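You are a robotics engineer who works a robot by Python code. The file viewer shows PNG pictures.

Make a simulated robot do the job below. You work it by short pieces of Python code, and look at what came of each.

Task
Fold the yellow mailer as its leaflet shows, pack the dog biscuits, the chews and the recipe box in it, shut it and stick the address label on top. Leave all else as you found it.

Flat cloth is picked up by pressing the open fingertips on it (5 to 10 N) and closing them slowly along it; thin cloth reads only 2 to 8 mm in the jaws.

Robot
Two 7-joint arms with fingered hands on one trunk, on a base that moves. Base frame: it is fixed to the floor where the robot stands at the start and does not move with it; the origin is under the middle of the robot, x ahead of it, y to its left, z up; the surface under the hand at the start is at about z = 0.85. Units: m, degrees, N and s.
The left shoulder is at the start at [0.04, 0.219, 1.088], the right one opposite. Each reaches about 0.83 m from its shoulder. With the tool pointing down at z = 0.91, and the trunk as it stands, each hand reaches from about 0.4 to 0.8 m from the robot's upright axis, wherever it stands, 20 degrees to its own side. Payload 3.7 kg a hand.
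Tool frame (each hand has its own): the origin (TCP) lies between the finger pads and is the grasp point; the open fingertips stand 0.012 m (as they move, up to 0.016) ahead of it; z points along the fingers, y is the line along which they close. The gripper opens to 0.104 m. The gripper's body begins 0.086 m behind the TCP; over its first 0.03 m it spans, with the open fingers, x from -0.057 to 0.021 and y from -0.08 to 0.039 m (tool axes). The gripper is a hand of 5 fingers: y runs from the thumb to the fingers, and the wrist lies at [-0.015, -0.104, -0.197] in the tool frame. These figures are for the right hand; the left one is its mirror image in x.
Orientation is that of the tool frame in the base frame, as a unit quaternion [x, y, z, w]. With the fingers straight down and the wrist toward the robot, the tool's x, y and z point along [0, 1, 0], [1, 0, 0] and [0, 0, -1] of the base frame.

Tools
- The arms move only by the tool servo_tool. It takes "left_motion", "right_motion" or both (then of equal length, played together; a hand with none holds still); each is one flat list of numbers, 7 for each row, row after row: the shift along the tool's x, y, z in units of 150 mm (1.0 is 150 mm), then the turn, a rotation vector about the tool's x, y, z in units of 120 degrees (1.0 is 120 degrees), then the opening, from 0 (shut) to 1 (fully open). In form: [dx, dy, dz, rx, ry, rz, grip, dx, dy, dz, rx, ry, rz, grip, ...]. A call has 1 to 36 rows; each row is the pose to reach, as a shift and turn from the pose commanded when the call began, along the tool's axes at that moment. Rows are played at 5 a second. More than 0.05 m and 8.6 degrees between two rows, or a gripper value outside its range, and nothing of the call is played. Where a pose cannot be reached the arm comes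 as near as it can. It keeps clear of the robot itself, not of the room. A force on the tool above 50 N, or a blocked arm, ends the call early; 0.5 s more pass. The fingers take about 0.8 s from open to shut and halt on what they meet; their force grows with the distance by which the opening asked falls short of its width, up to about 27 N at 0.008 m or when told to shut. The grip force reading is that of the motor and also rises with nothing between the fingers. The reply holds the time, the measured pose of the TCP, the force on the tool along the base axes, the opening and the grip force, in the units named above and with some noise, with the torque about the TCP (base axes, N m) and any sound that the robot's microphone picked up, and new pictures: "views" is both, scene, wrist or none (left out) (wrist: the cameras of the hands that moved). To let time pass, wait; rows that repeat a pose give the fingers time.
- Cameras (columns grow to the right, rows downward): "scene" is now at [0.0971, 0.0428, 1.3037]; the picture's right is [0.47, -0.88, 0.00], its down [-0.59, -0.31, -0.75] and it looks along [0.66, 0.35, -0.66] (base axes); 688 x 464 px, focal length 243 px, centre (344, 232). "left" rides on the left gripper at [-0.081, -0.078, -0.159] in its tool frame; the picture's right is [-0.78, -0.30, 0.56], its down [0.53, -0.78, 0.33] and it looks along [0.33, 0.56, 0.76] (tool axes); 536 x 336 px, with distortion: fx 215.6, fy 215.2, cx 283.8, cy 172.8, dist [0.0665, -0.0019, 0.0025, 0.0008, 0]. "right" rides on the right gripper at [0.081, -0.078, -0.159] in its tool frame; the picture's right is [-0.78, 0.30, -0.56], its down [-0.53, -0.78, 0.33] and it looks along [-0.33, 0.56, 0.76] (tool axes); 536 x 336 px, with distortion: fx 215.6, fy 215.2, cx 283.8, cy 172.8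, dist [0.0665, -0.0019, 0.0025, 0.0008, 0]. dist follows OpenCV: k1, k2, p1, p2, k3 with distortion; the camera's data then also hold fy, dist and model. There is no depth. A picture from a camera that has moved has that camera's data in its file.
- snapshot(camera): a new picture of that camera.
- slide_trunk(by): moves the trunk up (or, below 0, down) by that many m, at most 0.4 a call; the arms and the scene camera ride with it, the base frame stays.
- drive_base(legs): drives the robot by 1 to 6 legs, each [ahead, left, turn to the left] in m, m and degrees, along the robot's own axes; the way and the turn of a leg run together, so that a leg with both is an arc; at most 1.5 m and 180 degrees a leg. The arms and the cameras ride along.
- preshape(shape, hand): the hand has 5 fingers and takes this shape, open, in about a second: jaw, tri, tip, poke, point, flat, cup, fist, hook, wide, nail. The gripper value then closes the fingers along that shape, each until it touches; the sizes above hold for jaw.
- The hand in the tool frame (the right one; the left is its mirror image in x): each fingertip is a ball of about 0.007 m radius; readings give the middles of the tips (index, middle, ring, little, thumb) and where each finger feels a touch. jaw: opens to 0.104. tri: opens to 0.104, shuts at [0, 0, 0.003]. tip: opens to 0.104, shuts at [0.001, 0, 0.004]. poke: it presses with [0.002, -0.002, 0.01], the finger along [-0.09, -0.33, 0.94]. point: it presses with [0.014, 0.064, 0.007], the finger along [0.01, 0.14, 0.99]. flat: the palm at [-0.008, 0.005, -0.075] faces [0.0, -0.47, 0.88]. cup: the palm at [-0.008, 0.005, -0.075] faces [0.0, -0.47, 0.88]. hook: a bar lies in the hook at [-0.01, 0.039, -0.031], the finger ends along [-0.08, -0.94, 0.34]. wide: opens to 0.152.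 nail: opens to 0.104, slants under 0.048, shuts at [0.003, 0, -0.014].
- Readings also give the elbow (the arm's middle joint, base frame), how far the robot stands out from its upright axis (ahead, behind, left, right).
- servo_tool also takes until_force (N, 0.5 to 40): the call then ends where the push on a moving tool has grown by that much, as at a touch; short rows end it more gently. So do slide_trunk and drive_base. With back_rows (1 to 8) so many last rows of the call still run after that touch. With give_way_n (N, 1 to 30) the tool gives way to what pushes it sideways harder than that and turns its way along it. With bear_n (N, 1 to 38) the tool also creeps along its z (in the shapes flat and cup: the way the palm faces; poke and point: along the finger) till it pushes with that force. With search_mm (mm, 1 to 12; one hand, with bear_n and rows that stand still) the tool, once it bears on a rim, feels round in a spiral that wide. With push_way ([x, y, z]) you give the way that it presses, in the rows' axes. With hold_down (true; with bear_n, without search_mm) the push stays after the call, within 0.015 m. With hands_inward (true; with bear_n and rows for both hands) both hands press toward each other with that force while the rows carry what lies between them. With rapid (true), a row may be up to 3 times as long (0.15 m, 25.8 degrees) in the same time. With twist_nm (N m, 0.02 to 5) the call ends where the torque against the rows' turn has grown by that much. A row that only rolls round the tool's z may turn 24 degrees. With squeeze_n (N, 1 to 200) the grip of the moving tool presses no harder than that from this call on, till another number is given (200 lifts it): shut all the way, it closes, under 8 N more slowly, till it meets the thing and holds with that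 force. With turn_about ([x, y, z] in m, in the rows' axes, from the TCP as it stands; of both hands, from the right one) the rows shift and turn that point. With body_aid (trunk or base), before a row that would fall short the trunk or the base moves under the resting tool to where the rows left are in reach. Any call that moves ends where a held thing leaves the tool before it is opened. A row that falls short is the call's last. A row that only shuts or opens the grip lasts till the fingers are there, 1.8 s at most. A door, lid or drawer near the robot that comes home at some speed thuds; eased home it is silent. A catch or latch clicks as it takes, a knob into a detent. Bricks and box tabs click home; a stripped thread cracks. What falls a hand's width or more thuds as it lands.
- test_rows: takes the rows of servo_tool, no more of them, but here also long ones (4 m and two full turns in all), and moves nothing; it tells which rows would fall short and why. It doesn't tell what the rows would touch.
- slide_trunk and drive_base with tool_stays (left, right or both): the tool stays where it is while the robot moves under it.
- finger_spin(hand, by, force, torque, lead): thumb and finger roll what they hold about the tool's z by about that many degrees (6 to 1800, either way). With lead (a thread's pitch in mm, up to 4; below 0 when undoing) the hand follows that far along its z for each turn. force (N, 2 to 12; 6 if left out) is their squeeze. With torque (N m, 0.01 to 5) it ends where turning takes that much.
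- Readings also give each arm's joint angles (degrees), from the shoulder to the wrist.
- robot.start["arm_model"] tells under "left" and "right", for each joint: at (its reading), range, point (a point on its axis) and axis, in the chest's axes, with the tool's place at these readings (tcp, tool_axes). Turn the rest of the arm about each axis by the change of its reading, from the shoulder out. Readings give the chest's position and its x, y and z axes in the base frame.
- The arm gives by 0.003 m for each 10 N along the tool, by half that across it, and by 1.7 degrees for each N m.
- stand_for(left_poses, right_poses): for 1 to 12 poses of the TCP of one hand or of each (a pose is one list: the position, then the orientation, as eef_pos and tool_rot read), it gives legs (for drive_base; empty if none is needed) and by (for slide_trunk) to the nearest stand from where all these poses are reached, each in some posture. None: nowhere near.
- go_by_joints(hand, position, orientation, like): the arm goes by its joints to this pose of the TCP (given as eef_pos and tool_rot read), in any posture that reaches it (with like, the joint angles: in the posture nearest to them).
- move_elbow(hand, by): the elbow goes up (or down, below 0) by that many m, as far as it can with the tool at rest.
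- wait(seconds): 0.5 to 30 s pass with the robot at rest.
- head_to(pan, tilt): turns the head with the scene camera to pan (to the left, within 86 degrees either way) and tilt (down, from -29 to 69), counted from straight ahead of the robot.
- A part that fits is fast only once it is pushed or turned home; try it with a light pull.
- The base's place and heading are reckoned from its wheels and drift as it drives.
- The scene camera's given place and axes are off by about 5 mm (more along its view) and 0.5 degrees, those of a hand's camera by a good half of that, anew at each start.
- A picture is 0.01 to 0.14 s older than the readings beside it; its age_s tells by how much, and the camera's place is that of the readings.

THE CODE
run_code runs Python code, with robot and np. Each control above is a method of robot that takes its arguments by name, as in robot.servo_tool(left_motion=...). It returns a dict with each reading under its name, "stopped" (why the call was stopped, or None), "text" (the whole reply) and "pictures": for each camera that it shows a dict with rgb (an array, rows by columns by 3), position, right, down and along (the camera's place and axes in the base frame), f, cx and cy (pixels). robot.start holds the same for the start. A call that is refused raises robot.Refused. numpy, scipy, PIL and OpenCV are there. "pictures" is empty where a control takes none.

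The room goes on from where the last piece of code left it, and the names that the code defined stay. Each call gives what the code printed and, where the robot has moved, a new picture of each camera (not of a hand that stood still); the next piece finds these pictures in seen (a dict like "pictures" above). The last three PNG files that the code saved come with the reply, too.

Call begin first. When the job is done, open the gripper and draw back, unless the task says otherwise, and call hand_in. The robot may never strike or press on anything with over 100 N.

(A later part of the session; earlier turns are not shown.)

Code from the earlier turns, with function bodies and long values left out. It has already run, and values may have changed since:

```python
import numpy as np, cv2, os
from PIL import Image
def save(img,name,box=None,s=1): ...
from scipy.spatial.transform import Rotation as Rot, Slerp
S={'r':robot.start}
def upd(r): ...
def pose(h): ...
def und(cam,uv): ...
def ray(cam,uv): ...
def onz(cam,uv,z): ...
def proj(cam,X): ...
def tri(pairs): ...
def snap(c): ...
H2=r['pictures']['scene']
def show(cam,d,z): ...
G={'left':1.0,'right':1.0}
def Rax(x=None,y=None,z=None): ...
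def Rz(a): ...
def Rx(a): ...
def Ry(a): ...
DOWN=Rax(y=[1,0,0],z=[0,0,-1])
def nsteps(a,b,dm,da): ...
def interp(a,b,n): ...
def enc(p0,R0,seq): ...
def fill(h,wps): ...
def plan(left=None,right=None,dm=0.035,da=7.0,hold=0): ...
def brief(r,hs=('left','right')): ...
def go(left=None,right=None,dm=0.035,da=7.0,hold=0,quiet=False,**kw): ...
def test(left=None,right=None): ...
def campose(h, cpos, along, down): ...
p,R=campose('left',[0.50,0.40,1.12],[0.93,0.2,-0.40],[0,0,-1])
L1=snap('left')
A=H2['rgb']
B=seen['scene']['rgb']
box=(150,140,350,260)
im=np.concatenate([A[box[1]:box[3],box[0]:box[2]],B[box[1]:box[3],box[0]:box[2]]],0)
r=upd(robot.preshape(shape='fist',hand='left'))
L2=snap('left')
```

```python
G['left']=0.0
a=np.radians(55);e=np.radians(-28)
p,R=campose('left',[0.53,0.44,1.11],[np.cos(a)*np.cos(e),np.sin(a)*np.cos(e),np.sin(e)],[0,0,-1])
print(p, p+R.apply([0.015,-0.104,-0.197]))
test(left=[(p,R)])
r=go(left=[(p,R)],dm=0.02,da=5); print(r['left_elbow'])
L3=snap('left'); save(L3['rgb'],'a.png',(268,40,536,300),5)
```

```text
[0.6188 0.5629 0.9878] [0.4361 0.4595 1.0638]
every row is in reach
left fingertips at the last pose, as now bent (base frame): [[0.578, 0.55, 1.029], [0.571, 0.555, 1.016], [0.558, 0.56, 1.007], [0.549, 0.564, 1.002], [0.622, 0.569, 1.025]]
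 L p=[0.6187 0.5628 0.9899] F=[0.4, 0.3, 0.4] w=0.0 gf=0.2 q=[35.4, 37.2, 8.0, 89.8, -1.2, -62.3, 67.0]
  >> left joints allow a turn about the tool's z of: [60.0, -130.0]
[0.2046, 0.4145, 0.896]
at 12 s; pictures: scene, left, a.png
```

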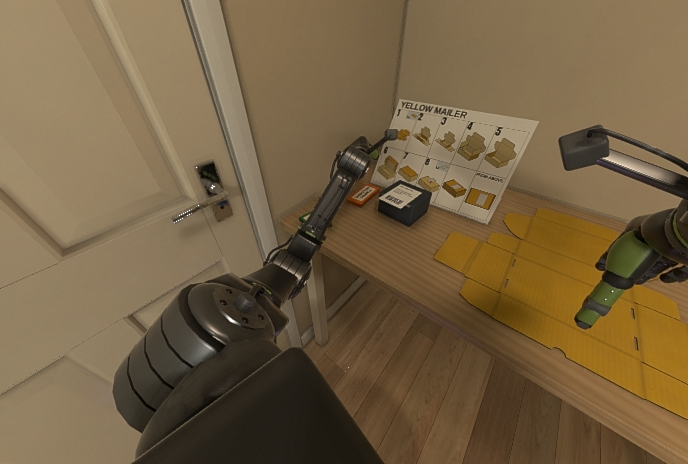

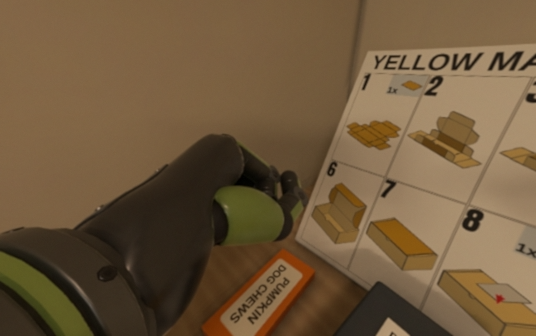

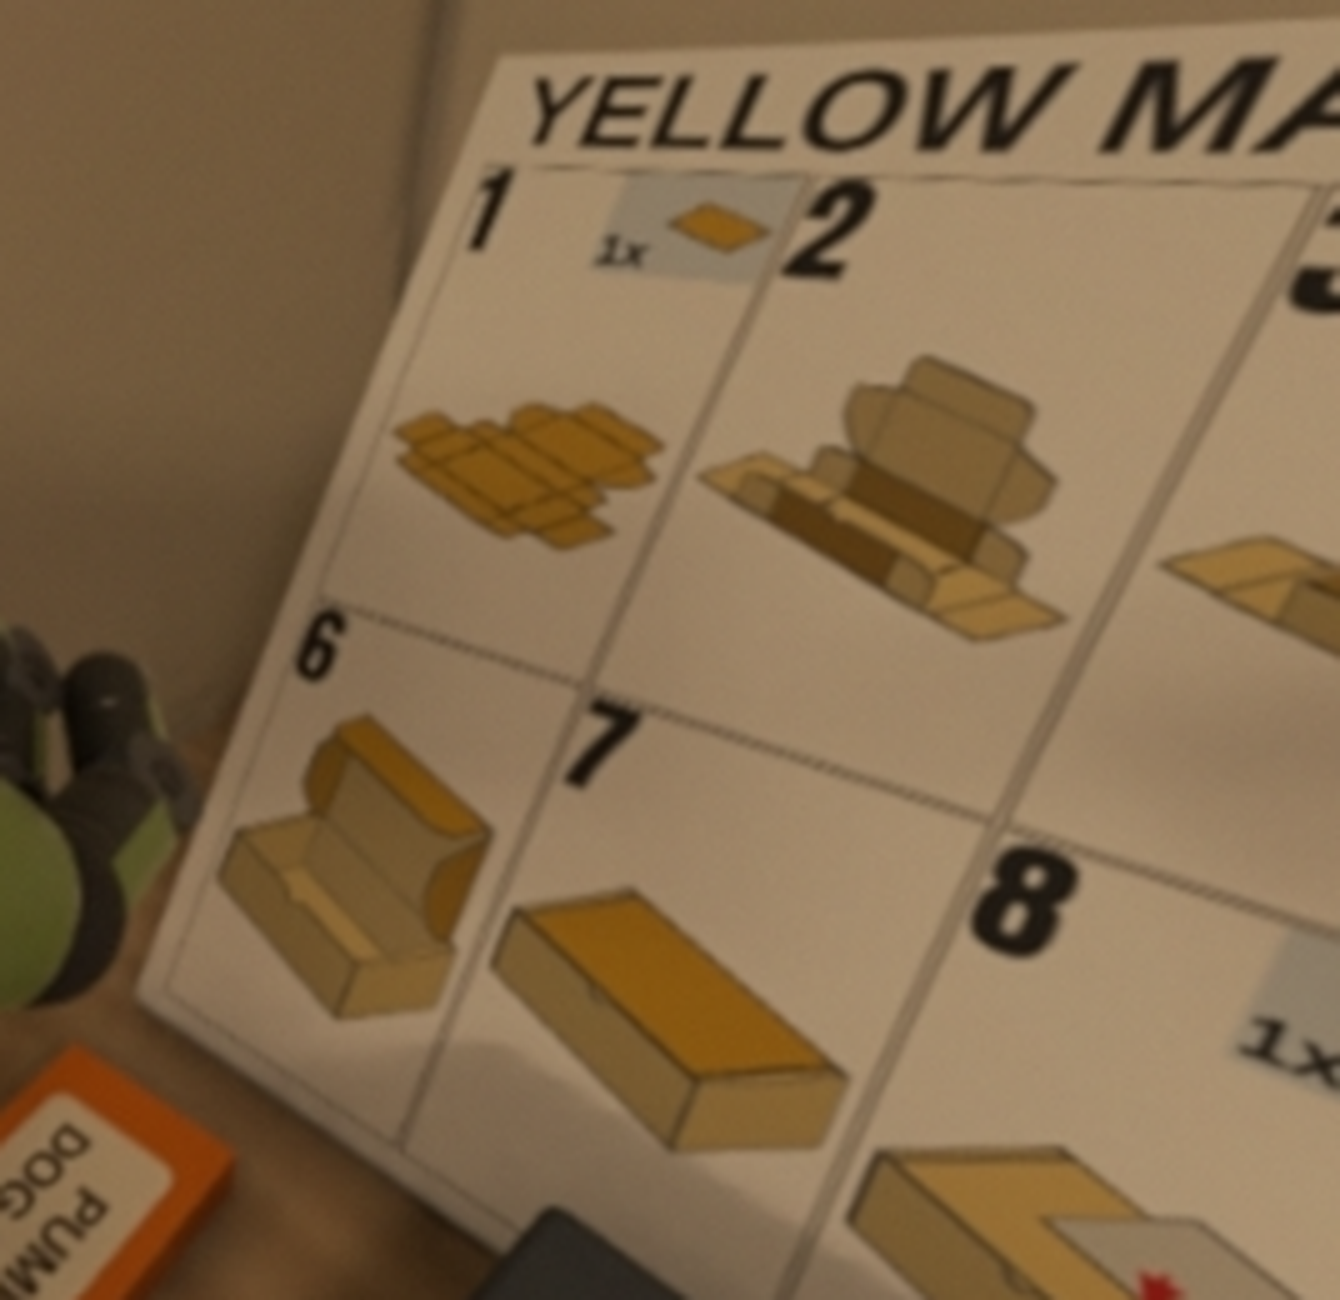

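```python
RL=Rz(-10)*Ry(-30)*DOWN
RR=Rz(10)*Ry(-30)*DOWN
test(left=[([0.56,0.36,1.08],RL)],right=[([0.50,-0.36,1.08],RR)])
r=go(left=[([0.60,0.47,1.06],None)],dm=0.025); print(r['left_elbow'])
r=go(left=[([0.56,0.36,1.08],RL)],right=[([0.50,-0.36,1.08],RR)],dm=0.03,da=6); print(r['left_elbow'],r['right_elbow'])
r=upd(robot.head_to(pan=0,tilt=42))
H3=r['pictures']['scene']; save(H3['rgb'],'a.png',s=2)
```

```text
every row is in reach
left fingertips at the last pose, as now bent (base frame): [[0.527, 0.359, 1.126], [0.527, 0.374, 1.124], [0.526, 0.39, 1.128], [0.525, 0.402, 1.132], [0.563, 0.338, 1.104]]
right fingertips at the last pose, as now bent (base frame): [[0.549, -0.348, 1.107], [0.554, -0.365, 1.106], [0.555, -0.382, 1.11], [0.546, -0.398, 1.125], [0.45, -0.372, 1.049]]
 L p=[0.6    0.4689 1.0586] F=[-0.5, -0.2, -1.3] w=0.0 gf=0.1 q=[42.9, 31.7, 1.7, 104.7, -7.5, -82.9, 66.7]
  >> left joints allow a turn about the tool's z of: [80.0, -170.0]
[0.2382, 0.3845, 0.9026]
 L p=[0.5605 0.3605 1.0812] F=[-0.1, -0.7, 0.2] w=0.0 gf=0.1 q=[48.1, 51.9, -4.1, 106.1, 56.0, -76.3, 9.5]
 R p=[ 0.5    -0.3623  1.0801] F=[0.2, 0.8, 0.5] w=0.1038 gf=0.0 q=[96.8, 87.9, -74.3, 117.2, -106.1, 47.5, -152.4]
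  >> left joints allow a turn about the tool's z of: [170.0, -70.0] | right joints allow a turn about the tool's z of: [340.0, -10.0]
[0.2009, 0.4693, 0.9724] [0.067, -0.5357, 1.0961]
at 19 s; pictures: scene, right, left, a.png
```

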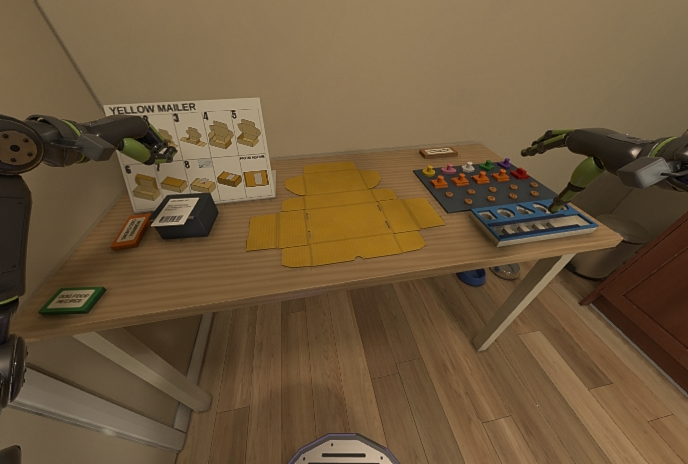

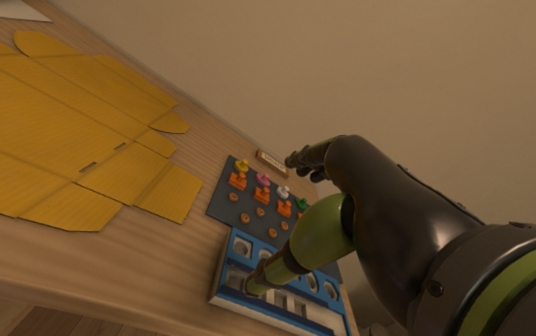

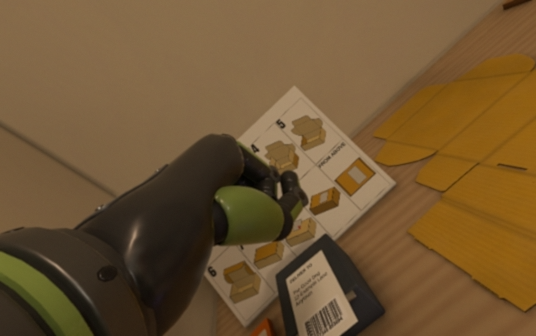

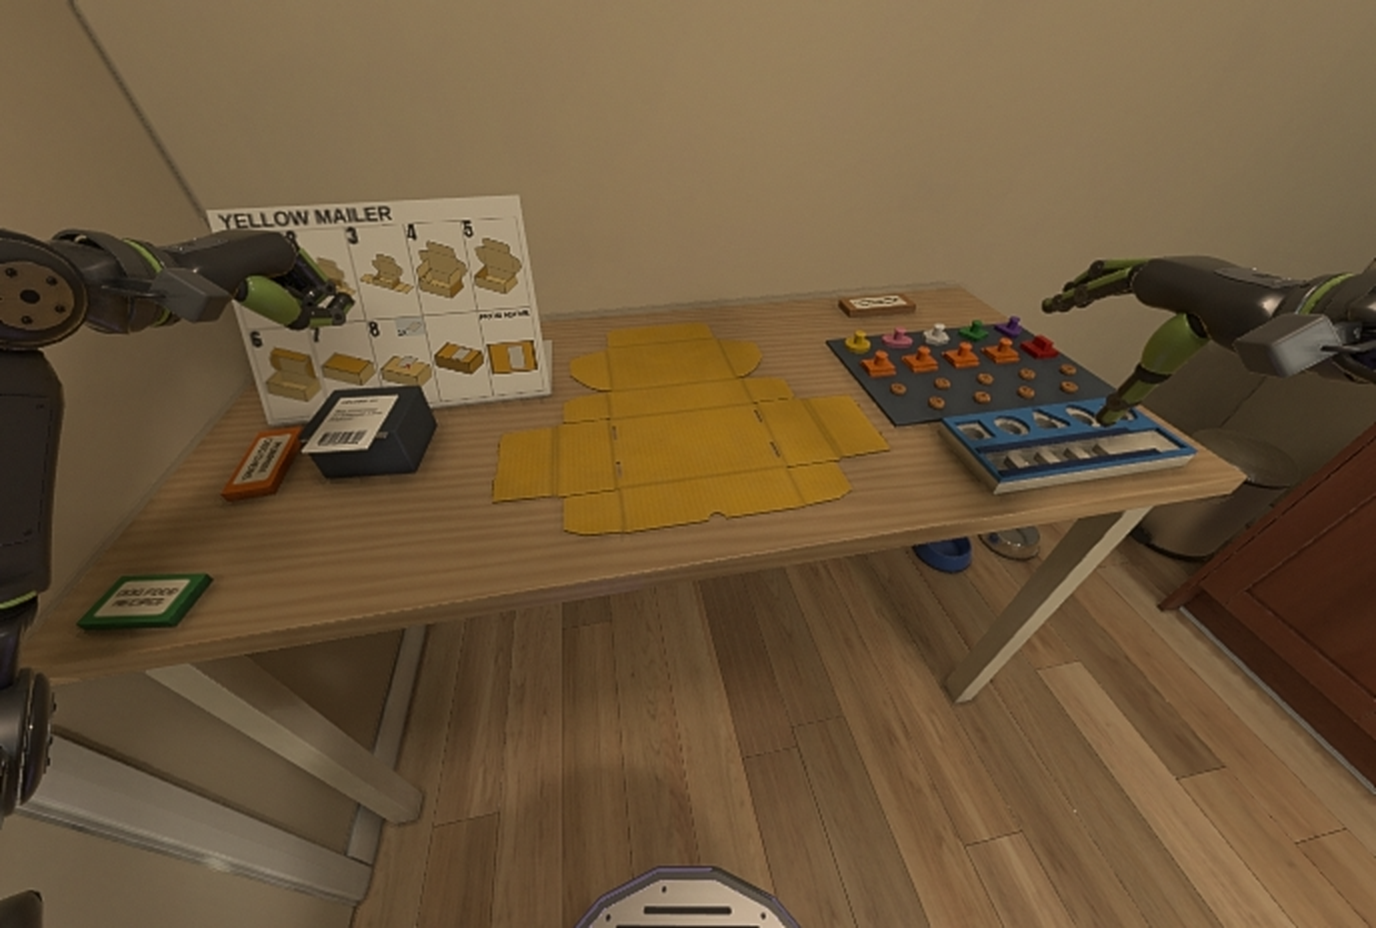

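```python
def ortho(cam,name,c0,ang,urange,vrange,z,s=2000,grid=0.05,ret=False):
    # picture: up = +u (ahead), left = +v
    a=np.radians(ang);eu=np.array([np.cos(a),np.sin(a),0]);ev=np.array([-np.sin(a),np.cos(a),0])
    us=np.arange(urange[1],urange[0],-1/s);vs=np.arange(vrange[1],vrange[0],-1/s)
    U,V=np.meshgrid(us,vs,indexing='ij')
    X=np.array([c0[0],c0[1],z])+U[...,None]*eu+V[...,None]*ev
    Xc=X.reshape(-1,3)-cam['position']
    c=np.stack([Xc@cam['right'],Xc@cam['down'],Xc@cam['along']],1)
    n=c[:,:2]/np.maximum(c[:,2:],1e-3)
    if cam.get('dist') is not None:
        k1,k2,p1,p2,k3=cam['dist'];x,y=n[:,0],n[:,1];r2=np.minimum(x*x+y*y,6);f=1+k1*r2+k2*r2*r2
        uv=np.stack([(x*f+2*p1*x*y+p2*(r2+2*x*x))*cam['f']+cam['cx'],(y*f+p1*(r2+2*y*y)+2*p2*x*y)*cam['fy']+cam['cy']],1)
    else: uv=n*cam['f']+[cam['cx'],cam['cy']]
    uv=uv.reshape(U.shape+(2,)).astype(np.float32)-0.5
    im=cv2.remap(cam['rgb'],uv[...,0],uv[...,1],cv2.INTER_CUBIC)
    if grid:
        ov=im.copy()
        for u in np.arange(np.ceil(urange[0]/grid),np.floor(urange[1]/grid)+1)*grid:
            y=int(round((urange[1]-u)*s));cv2.line(ov,(0,y),(im.shape[1],y),(0,255,255),1)
        for v in np.arange(np.ceil(vrange[0]/grid),np.floor(vrange[1]/grid)+1)*grid:
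            x=int(round((vrange[1]-v)*s));cv2.line(ov,(x,0),(x,im.shape[0]),(0,255,255),1)
        im=cv2.addWeighted(im,0.75,ov,0.25,0)
        for u in np.arange(np.ceil(urange[0]/grid),np.floor(urange[1]/grid)+1)*grid:
            cv2.putText(im,f'{u:.2f}',(2,int((urange[1]-u)*s)-2),0,0.45,(255,255,255),1)
        for v in np.arange(np.ceil(vrange[0]/grid),np.floor(vrange[1]/grid)+1)*grid:
            cv2.putText(im,f'{v:.2f}',(int((vrange[1]-v)*s)+2,12),0,0.45,(255,255,255),1)
    if name: Image.fromarray(im).save(name)
    if ret: return im
ortho(H3,'a.png',(0,0),0,(0.25,1.35),(-0.95,0.8),0.853,s=800,grid=0.1)
ortho(H3,'b.png',(0.66,0),12,(-0.25,0.45),(-0.35,0.35),0.853,s=1600)
```

```text
at 19 s; pictures: a.png, b.png
```

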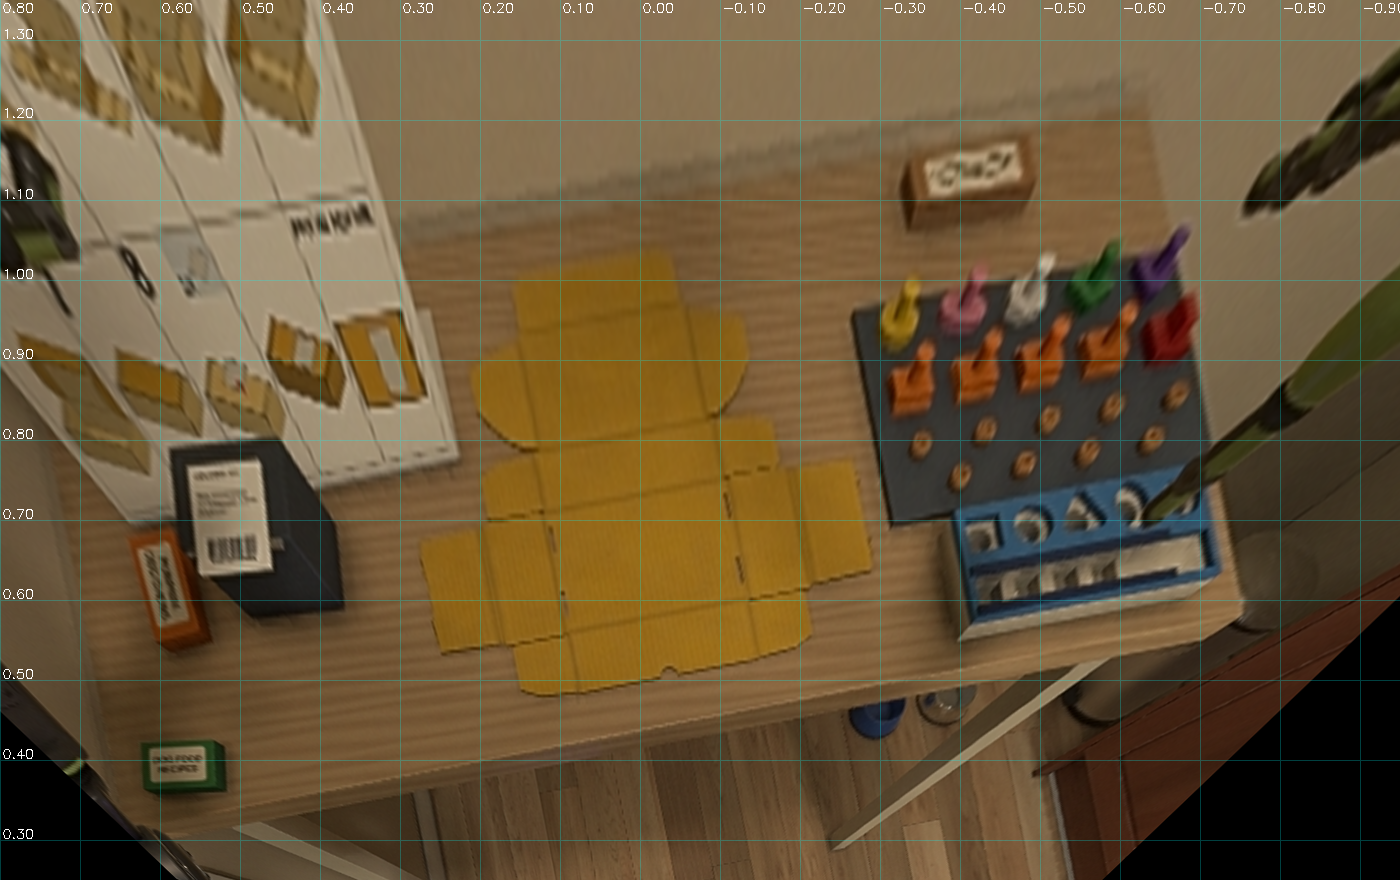

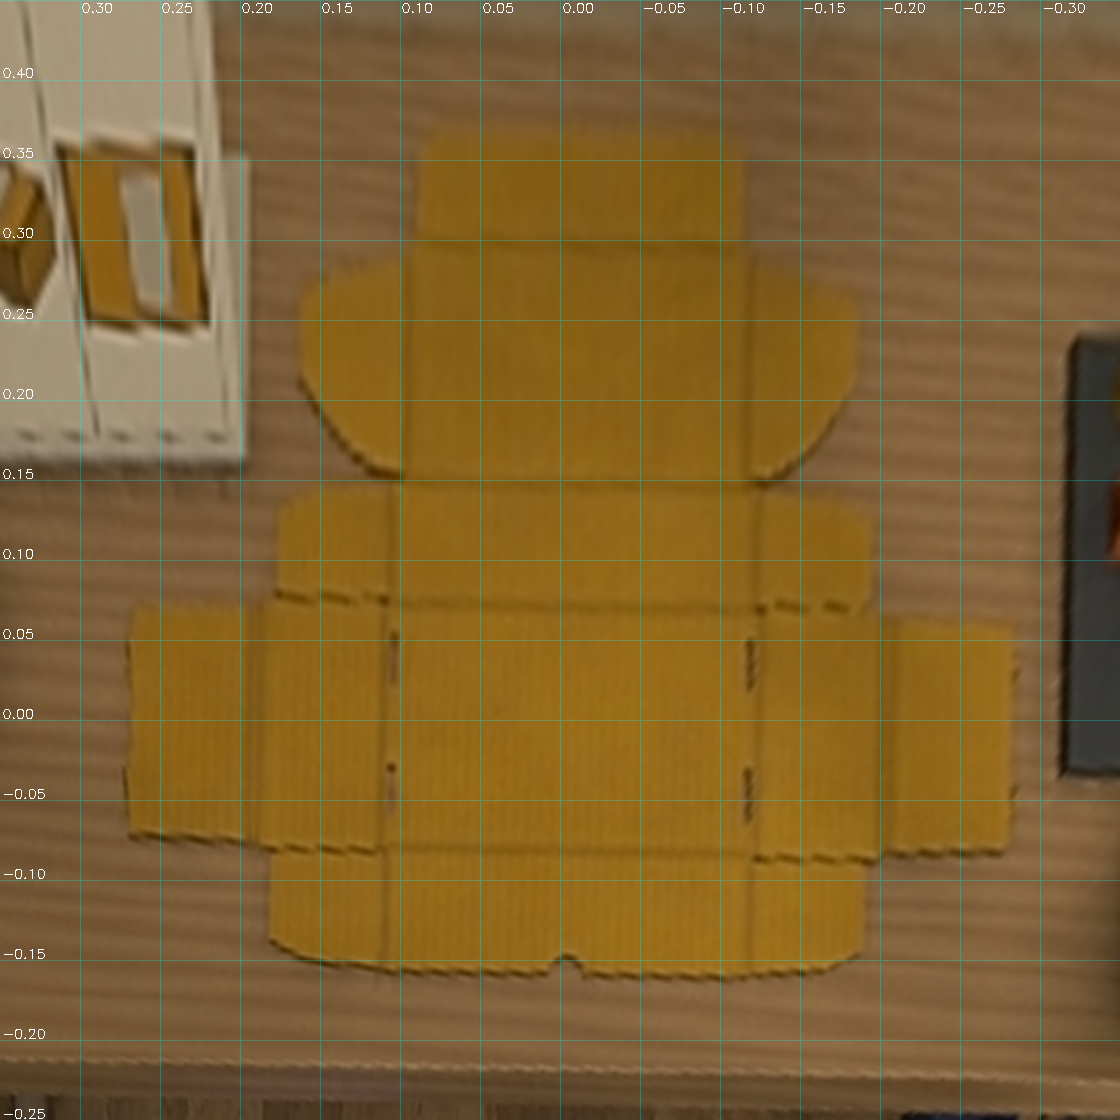

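```python
r=upd(robot.drive_base(legs=[[0.03,-0.125,0],[0,0,10.8],[0.095,0,0]])); brief(r); print(r['robot x, y, heading'],r['stands out'])
r=upd(robot.slide_trunk(by=0.05)); brief(r)
r=upd(robot.head_to(pan=0,tilt=50))
H4=r['pictures']['scene']; save(H4['rgb'],'a.png',s=2)
print(r['robot x, y, heading'],r['left_elbow'],r['right_elbow'])
```

```text
L p=[0.6074 0.3494 1.0787] F=[-0.2, 0.1, -0.2] w=0.0 gf=0.1 q=[48.1, 51.8, -4.2, 106.0, 55.9, -76.2, 9.4]
 R p=[ 0.6849 -0.3701  1.0793] F=[-0.4, -0.8, -0.1] w=0.1038 gf=0.0 q=[96.8, 87.7, -74.3, 117.2, -106.1, 47.6, -152.3]
[0.1255, -0.1096, 10.7] [0.579, 0.386, 0.542, 0.6]
 L p=[0.6079 0.3493 1.1289] F=[-0.3, -0.2, 0.3] w=0.0 gf=0.1 q=[48.0, 51.7, -4.2, 106.1, 55.7, -76.2, 9.4]
 R p=[ 0.6836 -0.3717  1.1287] F=[-0.5, 0.2, 0.0] w=0.1038 gf=0.0 q=[96.2, 87.8, -73.8, 117.2, -106.1, 47.5, -152.4]
[0.1254, -0.1096, 10.7] [0.234, 0.3871, 1.0197] [0.2926, -0.6216, 1.1453]
at 25 s; pictures: scene, right, left, a.png
```

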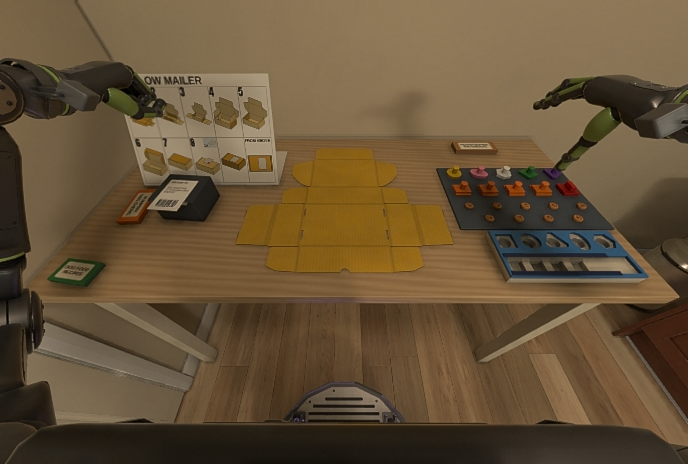

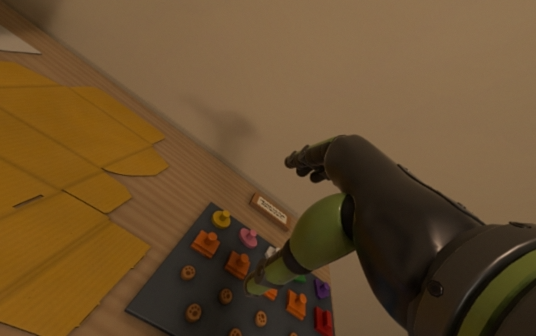

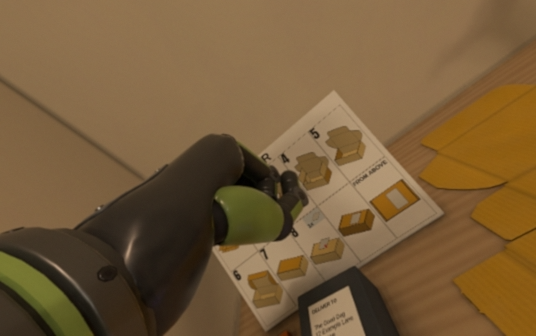

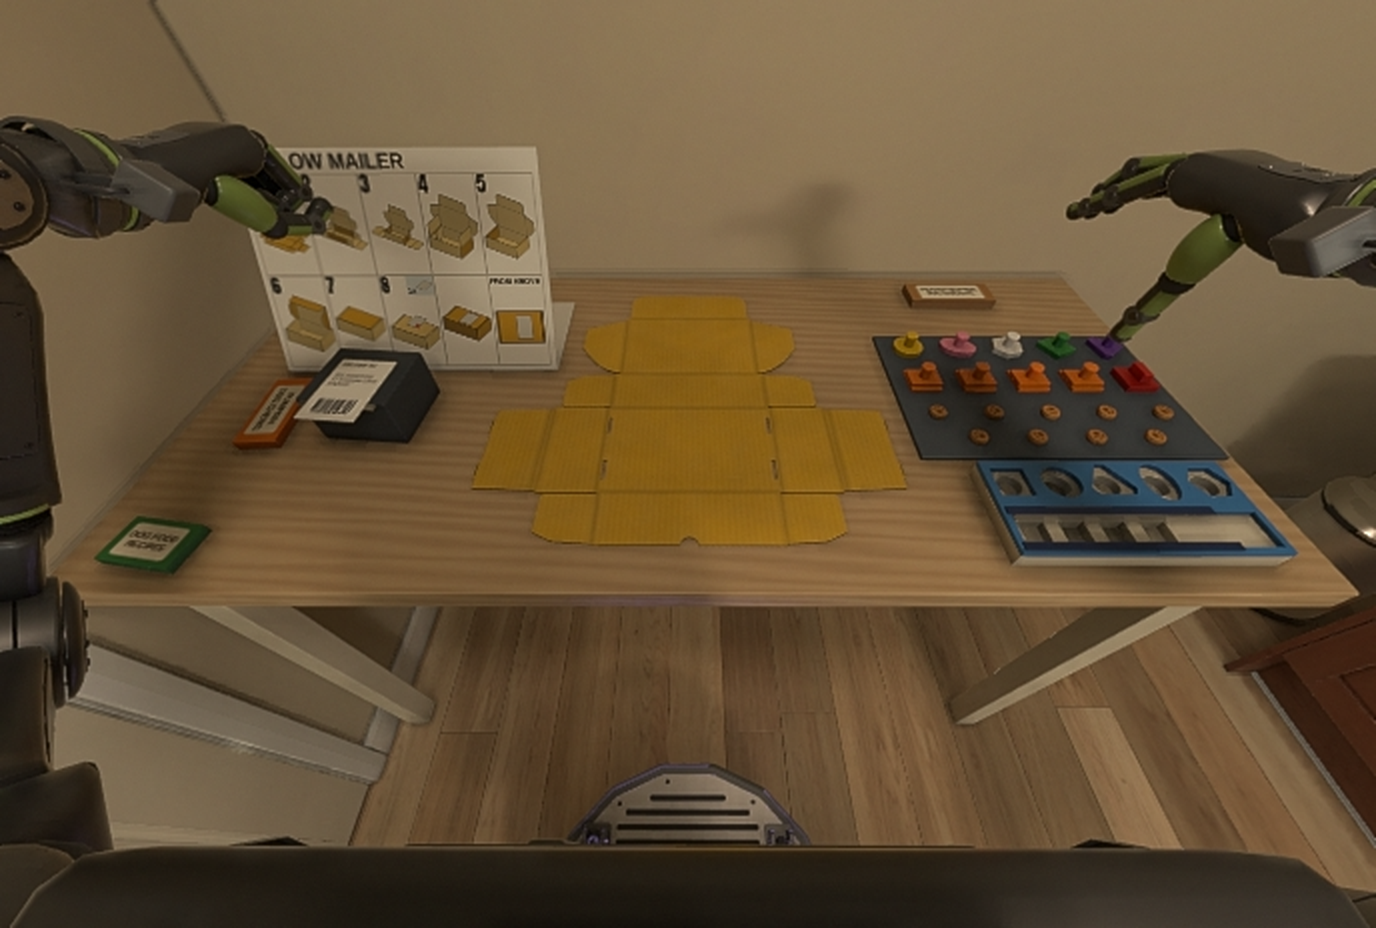

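```python
TO=np.array([0.1255,-0.1096,0]);TR=Rz(10.7)
def toT(p): return TR.inv().apply(np.array(p,float)-TO)
def vT(v): return TR.inv().apply(np.array(v,float))
def fromT(p): return TR.apply(np.array(p,float))+TO
def camT(c):
    if c.get('T'): return c
    c=dict(c); c['position']=toT(c['position'])
    for k in ('right','down','along'): c[k]=vT(c[k])
    c['T']=True; return c
def upd(r):
    r=dict(r)
    if 'left_eef_pos' in r:
        for h in ('left','right'):
            r[h+'_eef_pos']=toT(r[h+'_eef_pos']); r[h+'_elbow']=toT(r[h+'_elbow'])
            r[h+'_tool_rot']=(TR.inv()*Rot.from_quat(r[h+'_tool_rot'])).as_quat()
            r[h+'_contact_force']=vT(r[h+'_contact_force']).round(1); r[h+'_ft_torque']=vT(r[h+'_ft_torque']).round(2)
        r['chest position']=toT(r['chest position']); r['chest axes']=vT(r['chest axes'])
        S['r']=r
    r['pictures']={k:camT(v) for k,v in r.get('pictures',{}).items()}
    return r
def snap(c): return camT(robot.snapshot(camera=c)['pictures'][c])
r=upd(robot.wait(seconds=0.5)); brief(r)
H4=camT(H4)
ortho(H4,'a.png',(0,0),0,(0.28,1.0),(-0.35,0.35),0.853,s=1600)
AM=robot.start['arm_model']
def fk(h,q,chest=None):
    m=AM[h]; R=Rot.identity(); t=np.zeros(3); pts=[]
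    for i in range(7):
        pt=R.apply(m['point'][i])+t; ax=R.apply(m['axis'][i]); pts.append(pt)
        d=Rot.from_rotvec(ax/np.linalg.norm(ax)*np.radians(q[i]-m['at'][i]))
        R=d*R; t=d.apply(t-pt)+pt
    p=R.apply(m['tcp'])+t; Rt=R*Rot.from_matrix(np.array(m['tool_axes']).T)
    cp=S['r']['chest position'] if chest is None else chest; cR=Rot.from_matrix(np.array(S['r']['chest axes']).T)
    return cR.apply(p)+cp,cR*Rt,cR.apply(np.array(pts))+cp
for h in ('left','right'):
    p,R,pts=fk(h,S['r'][h+'_joint angles']); print(p,pose(h)[0],np.degrees((R.inv()*pose(h)[1]).magnitude())); print(pts)
print(S['r']['chest position'])
```

```text
L p=[0.5592 0.3614 1.1294] F=[-0.4  0.3  0.1] w=0.0 gf=0.1 q=[48.1, 51.7, -4.2, 106.0, 55.8, -76.2, 9.4]
 R p=[ 0.5    -0.3613  1.1292] F=[-0.5  0.3  0.1] w=0.1038 gf=0.0 q=[96.2, 87.7, -73.8, 117.1, -106.1, 47.5, -152.4]
  >> left_mean force: [0.08, 0.1, 0.11] | right_mean force: [-0.04, -0.01, 0.04]
[0.5587 0.3588 1.1308] [0.5592 0.3614 1.1294] 0.1682744498266029
[[0.0391 0.1483 1.1384]
 [0.0389 0.2168 1.1385]
 [0.0826 0.2917 1.0993]
 [0.1987 0.4655 1.0216]
 [0.2635 0.456  1.0916]
 [0.3741 0.4043 1.2489]
 [0.4242 0.396  1.2275]]
[ 0.4998 -0.3629  1.1297] [ 0.5    -0.3613  1.1292] 0.1322560169414554
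[[ 0.0399 -0.153   1.1377]
 [ 0.0401 -0.2215  1.1376]
 [ 0.0441 -0.3166  1.1378]
 [ 0.072  -0.5376  1.146 ]
 [ 0.1565 -0.509   1.1811]
 [ 0.3164 -0.4112  1.2483]
 [ 0.3663 -0.4023  1.2268]]
[ 0.     -0.0005  1.1375]
at 25 s; pictures: scene, a.png
```

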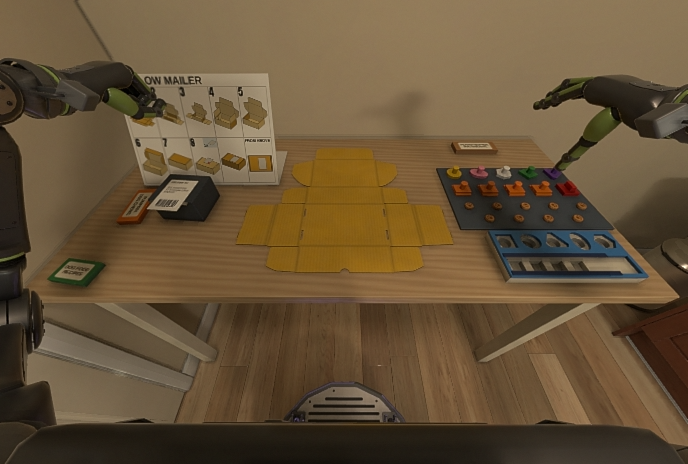

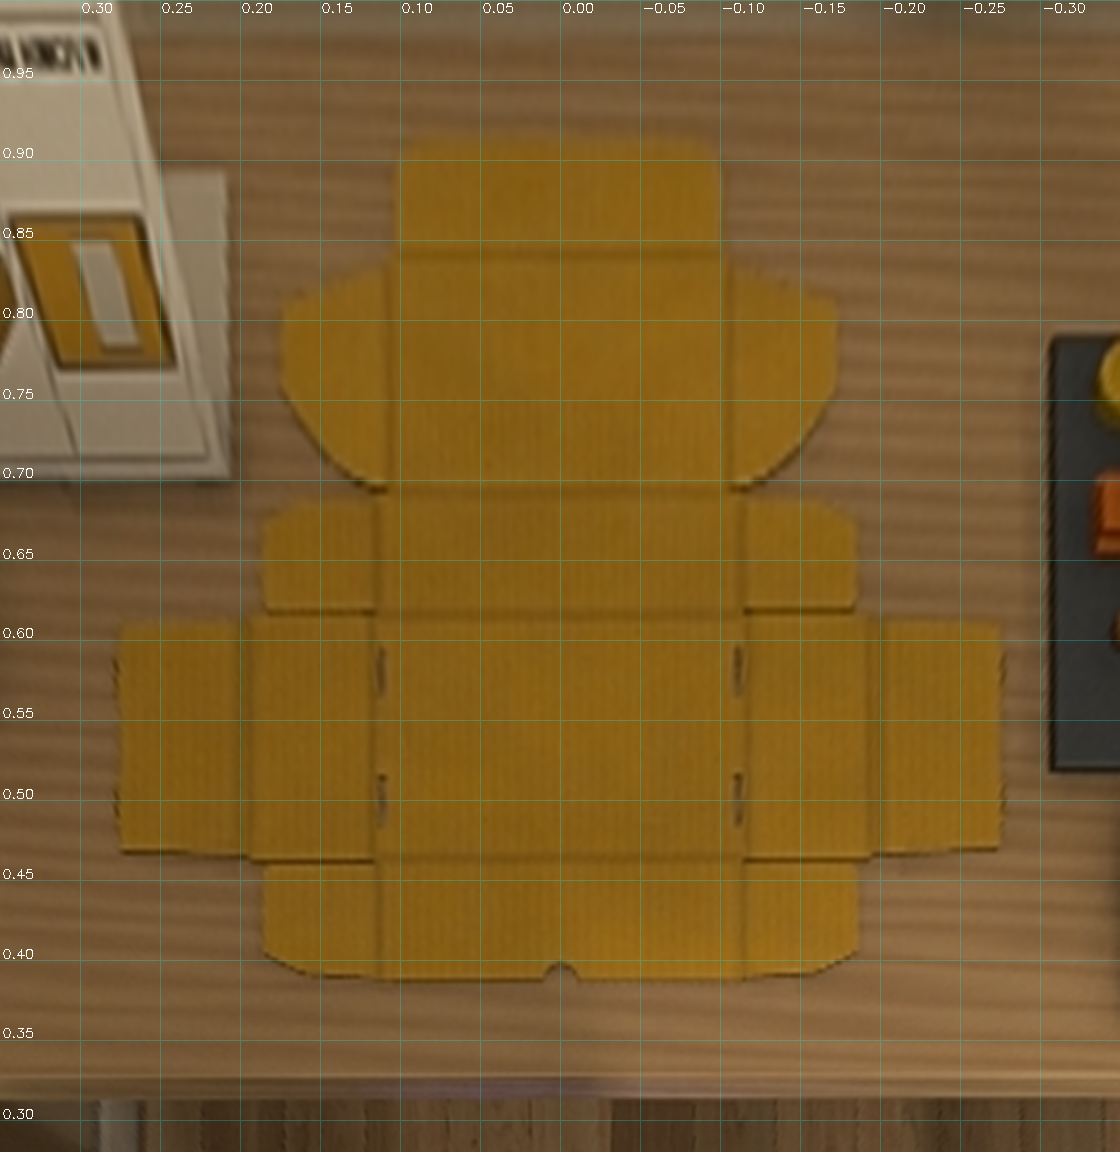

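```python
from scipy.optimize import least_squares
def ik(h,p,R,q0,chest=None,w=0.0005):
    lo=np.array(AM[h]['range'])[:,0]+2;hi=np.array(AM[h]['range'])[:,1]-2
    q0=np.clip(np.array(q0,float),lo+0.1,hi-0.1)
    def f(q):
        a,b,_=fk(h,q,chest); return np.r_[(a-p)*10,(b*R.inv()).as_rotvec()*2,w*np.radians(q-q0)*20]
    s=least_squares(f,q0,bounds=(lo,hi),x_scale=30,max_nfev=60)
    a,b,pts=fk(h,s.x,chest)
    return s.x.round(1),round(float(np.linalg.norm(a-p)),4),round(float(np.degrees((b*R.inv()).magnitude())),1),pts[3].round(3)
for q0 in ([48,52,-4,106,56,-76,9],[48,52,4,106,-56,-76,-9],[48,52,-4,106,-56,76,-150],[48,52,-4,106,120,-76,9]):
    print(ik('right',*pose('right'),q0))
r=upd(robot.move_elbow(hand='right',by=-0.1)); brief(r,['right']); print(r['right_elbow'])
```

```text
(array([ 37.4,  55.5,   8.1, 117.3,  60.7, -80.8,  12.7]), 0.0, 0.0, array([ 0.164, -0.484,  1.008]))
(array([  52.6,   17.1,   27.9,  117.3,   32.6, -113. ,  -16.9]), 0.0, 0.0, array([ 0.29 , -0.323,  0.969]))
(array([  35.2,   71. ,   -0.7,  117.3, -112.6,   65.8, -159.7]), 0.0, 0.0, array([ 0.117, -0.521,  1.064]))
(array([ 35.4,  66.6,   2.2, 117.3,  65.6, -70.1,  18.3]), 0.0, 0.0, array([ 0.13 , -0.513,  1.047]))
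 R p=[ 0.4996 -0.3607  1.1296] F=[0.2 0.3 0.4] w=0.1038 gf=0.0 q=[34.9, 67.3, 2.5, 117.3, -113.9, 69.6, -161.5]
[ 0.1259 -0.5124  1.0501]
at 28 s; pictures: scene
```

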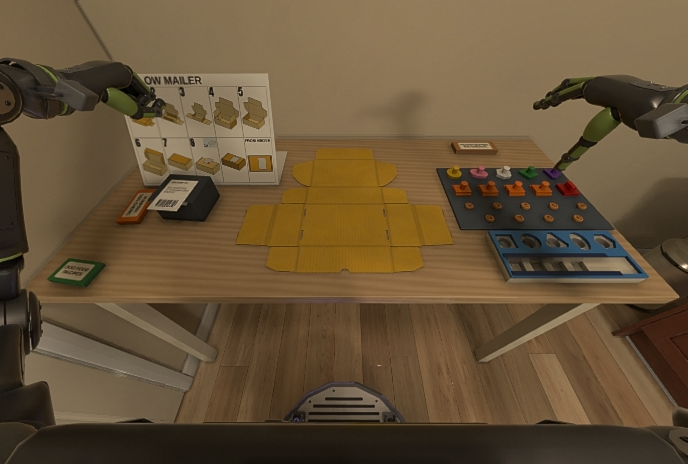

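```python
def gbj(h,p,R,like):
    r=upd(robot.go_by_joints(hand=h,position=[float(v) for v in fromT(p)],orientation=[float(v) for v in (TR*R).as_quat()],like=[float(v) for v in like])); brief(r,[h]); return r
def shape(h,s):
    r=upd(robot.preshape(shape=s,hand=h)); G[h]=1.0; print(h,s,r[h+'_gripper_width'],r[h+'_fingertips']); return r
r=gbj('right',*pose('right'),[37,55,8,117,60,-80,12])
r=shape('right','nail')
Rv=Rz(90)*DOWN
print(ik('right',np.array([0.36,0.0,1.06]),Rv,S['r']['right_joint angles']))
test(right=[([0.36,0.0,1.06],Rv)])
```

```text
R p=[ 0.4995 -0.3598  1.1291] F=[-0.4  0.3 -0.2] w=0.1038 gf=0.0 q=[-6.7, 94.6, 25.6, 117.3, 74.8, -42.4, 29.9]
right nail 0.1034 [[0.0004, 0.0576, 0.0023], [-0.0088, -0.0031, -0.0454], [-0.0251, -0.0077, -0.0491], [-0.0367, -0.0086, -0.0562], [0.0003, -0.059, 0.0021]]
(array([-64. , 145. ,  81.9, 112.7, 122.6, -52.5, -17.6]), 0.0015, 0.4, array([ 0.285, -0.387,  1.256]))
every row is in reach
right fingertips at the last pose, as now bent (base frame): [[0.468, 0.014, 1.058], [0.49, -0.044, 1.107], [0.506, -0.046, 1.11], [0.518, -0.046, 1.117], [0.491, -0.101, 1.059]]
at 33 s; pictures: scene
```

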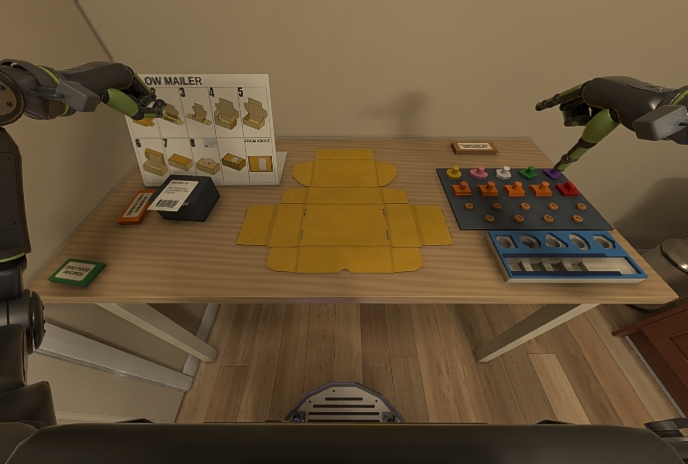

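```python
r=upd(robot.move_elbow(hand='right',by=-0.15)); print(r['right_elbow'])
pv=np.array([0.41,0.06,1.15])
Rv=Rax(x=[-0.80,0,0.60],z=[0.0,1,0.0])
print(ik('right',pv,Rv,S['r']['right_joint angles']))
test(right=[(pv,Rv)])
```

```text
[ 0.0681 -0.5346  1.158 ]
(array([-64. , 145. ,  46.8, 123.2, 107.9,  60. ,  30. ]), 0.015, 3.9, array([ 0.288, -0.391,  1.242]))
right hand would fall short: row 1 (row 1: joint 1, 7 at its end (1 is at the shoulder); short by 0.159 m and 33.0 degrees; another posture of the arm reaches the last pose; with body_aid the robot looks for a place from which the rows are in reach)
right fingertips at the last pose, as now bent (base frame): [[0.552, 0.033, 1.197], [0.532, -0.02, 1.143], [0.544, -0.026, 1.13], [0.553, -0.031, 1.123], [0.483, 0.021, 1.103]]
at 35 s; pictures: scene
```

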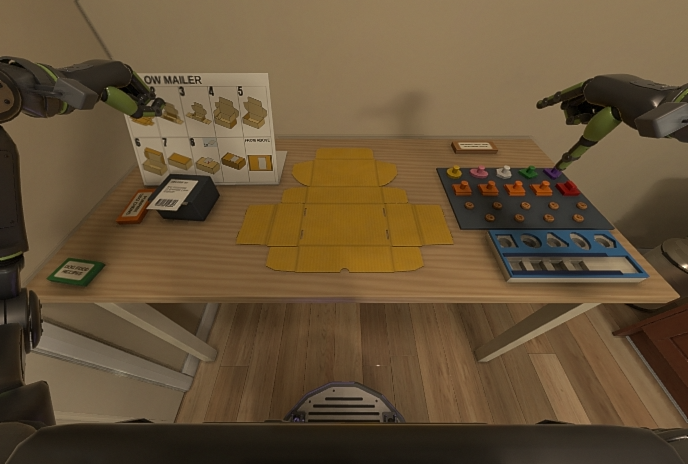

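```python
print(S['r']['right_joint angles'])
def elbow_family(h,p,R,n=40,seed=0,chest=None):
    rng=np.random.default_rng(seed); out=[]
    for i in range(n):
        q0=[rng.uniform(0,120),rng.uniform(0,90),rng.uniform(-90,60),100,rng.uniform(-90,120),rng.uniform(-100,60),rng.uniform(-90,90)]
        q,e,ea,el=ik(h,np.array(p),R,q0,chest)
        if e<0.002 and ea<0.5: out.append((q,el))
    out.sort(key=lambda t:t[1][2])
    for q,el in out: print(q,el)
elbow_family('right',pv,Rv,8)
print()
elbow_family('right',[0.52,-0.15,1.05],Rz(30)*Ry(-20)*DOWN,8)
```

```text
[-24.6, 93.1, 45.2, 117.1, 74.6, -44.8, 28.7]
[ 26.6  14.2 -27.9 120.2  87.9 -22.    1.1] [ 0.195 -0.289  0.867]
[ 39.3  29.9 -45.9 120.2 -30.4   1.4 129.8] [ 0.23  -0.366  0.927]
[ 39.2  29.9 -45.8 120.2 147.7  -1.5 -48.4] [ 0.23  -0.366  0.927]
[ 39.9  30.5 -46.7 120.2   4.8   1.3  95. ] [ 0.231 -0.368  0.93 ]
[  40.2   30.7  -47.1  120.2 -160.3   -1.3  -99.8] [ 0.232 -0.369  0.931]
[  41.4   31.7  -48.7  120.2 -121.2   -2.4 -138.2] [ 0.234 -0.374  0.937]
[ 44.2  33.6 -52.2 120.2  78.3   5.4  24. ] [ 0.24  -0.382  0.949]
[ 52.4  37.9 -62.2 120.2  88.2  13.9  18.2] [ 0.253 -0.401  0.984]

[ 47.3  26.9 -14.5 117.7  47.1 -92.   10.2] [ 0.263 -0.359  0.957]
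[ 61.7  48.9 -40.8 117.7  58.9 -70.7  26.3] [ 0.24  -0.451  1.046]
[ 74.5  55.6 -58.1 117.7  62.3 -61.   32.2] [ 0.23  -0.473  1.095]
[ 77.1  56.4 -61.4 117.7  62.7 -59.4  33.2] [ 0.228 -0.475  1.103]
[ 81.2  57.5 -66.5 117.7  63.4 -57.1  34.6] [ 0.226 -0.478  1.116]
[ 142.9   45.4 -145.   117.7   59.5  -18.9   66.8] [ 0.193 -0.439  1.311]
at 35 s; pictures: none, as the robot has not moved
```

```python
r=gbj('right',np.array([0.52,-0.15,1.10]),Rz(30)*Ry(-20)*DOWN,[64,48,-42,117,59,-70,26]); print(r['right_elbow'])
test(right=[(pv,Rv)])
```

```text
R p=[ 0.5209 -0.1506  1.1   ] F=[ 0.7  0.4 -0.6] w=0.104 gf=0.1 q=[76.3, 51.6, -48.8, 114.7, 67.3, -70.5, 28.2]
[ 0.2437 -0.4563  1.0997]
every row is in reach
right fingertips at the last pose, as now bent (base frame): [[0.551, 0.035, 1.197], [0.531, -0.019, 1.142], [0.543, -0.025, 1.13], [0.552, -0.03, 1.122], [0.481, 0.022, 1.102]]
at 39 s; pictures: scene, right
```

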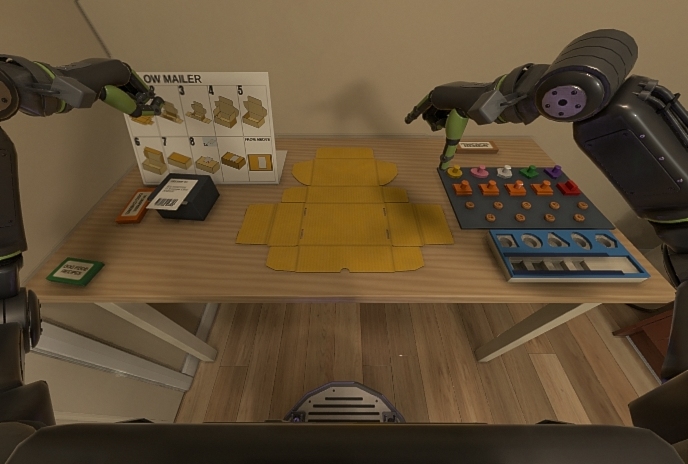

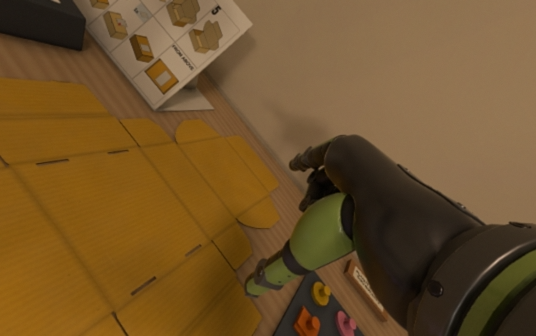

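```python
r=go(right=[(pv,Rv)],dm=0.03,da=6); print(r['right_elbow'])
def planeview(cam,o,ex,ey,xr,yr,s=3000,grid=0.02):
    xs=np.arange(xr[0],xr[1],1/s);ys=np.arange(yr[0],yr[1],1/s)
    Y,X=np.meshgrid(ys,xs,indexing='ij')
    Pn=np.array(o)+X[...,None]*np.array(ex)+Y[...,None]*np.array(ey)
    uv=proj(cam,Pn.reshape(-1,3)).reshape(X.shape+(2,)).astype(np.float32)-0.5
    im=cv2.remap(cam['rgb'],uv[...,0],uv[...,1],cv2.INTER_CUBIC)
    im=np.clip(255*(im/255.)**0.7,0,255).astype(np.uint8)
    if grid:
        ov=im.copy()
        for x in np.arange(np.ceil(xr[0]/grid),np.floor(xr[1]/grid)+1)*grid:
            k=int(round((x-xr[0])*s));cv2.line(ov,(k,0),(k,im.shape[0]),(0,255,255),1)
        for y in np.arange(np.ceil(yr[0]/grid),np.floor(yr[1]/grid)+1)*grid:
            k=int(round((y-yr[0])*s));cv2.line(ov,(0,k),(im.shape[1],k),(0,255,255),1)
        im=cv2.addWeighted(im,0.8,ov,0.2,0)
        for x in np.arange(np.ceil(xr[0]/grid),np.floor(xr[1]/grid)+1)*grid:
            cv2.putText(im,f'{x*1000:.0f}',(int((x-xr[0])*s)+1,10),0,0.35,(255,255,255),1)
        for y in np.arange(np.ceil(yr[0]/grid),np.floor(yr[1]/grid)+1)*grid:
            cv2.putText(im,f'{y*1000:.0f}',(1,int((y-yr[0])*s)-1),0,0.35,(255,255,255),1)
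    return im
TIPS={}
def handpic(label):
    c=snap('scene');p,R=pose('right');M=R.as_matrix()
    im=planeview(c,p,-M[:,1],M[:,2],(-0.12,0.09),(-0.15,0.03),s=2200)
    cv2.putText(im,label,(30,30),0,0.6,(255,255,255),2)
    TIPS[label]=np.array(S['r']['right_fingertips']); print(label,S['r']['right_gripper_width'],S['r']['right_fingertips'])
    return im
ims=[]
for g in (0.5,0.42,0.3,0.2,0.1,0.0):
    go(right=[(None,None,g)],hold=1,quiet=True); ims.append(handpic(f'nail {g}'))
Image.fromarray(np.concatenate([np.concatenate(ims[:3],1),np.concatenate(ims[3:],1)],0)).save('a.png')
ims=[]
for s_ in ('poke','point','flat','hook','jaw'):
    upd(robot.preshape(shape=s_,hand='right')); G['right']=1; ims.append(handpic(s_))
go(right=[(None,None,0)],hold=1,quiet=True); ims.append(handpic('jaw 0'))
Image.fromarray(np.concatenate([np.concatenate(ims[:3],1),np.concatenate(ims[3:],1)],0)).save('b.png')
```

```text
R p=[0.4109 0.0621 1.1486] F=[-0.3  0.4  0. ] w=0.104 gf=0.1 q=[41.1, 32.0, -48.6, 120.7, 66.6, 2.7, 34.1]
  >> right joints allow a turn about the tool's z of: [0.0, -300.0]
[ 0.2317 -0.3744  0.9404]
nail 0.5 0.0436 [[0.001, 0.0263, -0.0113], [-0.0096, -0.0036, -0.0501], [-0.0249, -0.0076, -0.0583], [-0.0358, -0.0078, -0.0643], [0.0009, -0.0283, -0.0116]]
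nail 0.42 0.0441 [[0.0003, 0.0292, -0.014], [-0.0093, -0.0022, -0.0474], [-0.0244, -0.0071, -0.055], [-0.0372, -0.0084, -0.0623], [0.0021, -0.0299, -0.0142]]
nail 0.3 0.0317 [[0.0014, 0.0228, -0.014], [-0.0087, -0.0049, -0.047], [-0.0244, -0.0071, -0.055], [-0.0372, -0.0084, -0.0623], [0.0016, -0.0242, -0.0153]]
nail 0.2 0.0209 [[0.0027, 0.0174, -0.0133], [-0.0087, -0.0049, -0.047], [-0.0244, -0.0071, -0.055], [-0.037, -0.0082, -0.0616], [0.0027, -0.0181, -0.0147]]
nail 0.1 0.0108 [[0.0036, 0.0116, -0.013], [-0.0087, -0.0049, -0.047], [-0.0244, -0.0071, -0.055], [-0.0366, -0.0083, -0.0605], [0.003, -0.0133, -0.0149]]
nail 0.0 0.0001 [[0.0035, 0.0031, -0.0142], [-0.0089, -0.0048, -0.0506], [-0.0255, -0.0073, -0.0567], [-0.0363, -0.0078, -0.0637], [0.0025, -0.0059, -0.015]]
poke 0.0001 [[0.0022, 0.0051, 0.0033], [-0.0088, -0.0047, -0.043], [-0.0256, -0.0078, -0.0498], [-0.0378, -0.0085, -0.0552], [0.0103, 0.0023, -0.0395]]
point 0.0001 [[0.0143, 0.067, -0.0024], [-0.0087, -0.0077, -0.0517], [-0.0244, -0.0098, -0.0597], [-0.0365, -0.0109, -0.0606], [0.0172, 0.0315, -0.0264]]
flat 0.0958 [[0.013, 0.096, -0.0231], [-0.0097, 0.0982, -0.0117], [-0.0332, 0.0926, -0.019], [-0.0553, 0.0677, -0.029], [0.0411, 0.0562, -0.0476]]
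hook 0.0402 [[0.0074, 0.0361, -0.0152], [-0.0097, 0.041, -0.0083], [-0.0279, 0.0329, -0.0153], [-0.0474, 0.0263, -0.0285], [0.0481, 0.0505, -0.0439]]
jaw 0.0952 [[0.006, 0.059, 0.0024], [-0.0111, 0.0581, 0.0043], [-0.0271, 0.0592, -0.0001], [-0.0442, 0.0571, -0.0187], [0.0057, -0.0549, 0.0025]]
jaw 0 0.0002 [[0.0074, 0.0032, 0.0042], [-0.0111, 0.0001, 0.0028], [-0.027, 0.0045, 0.0004], [-0.0431, 0.0072, -0.0119], [-0.001, 0.0006, 0.001]]
at 60 s; pictures: scene, right, a.png, b.png
```

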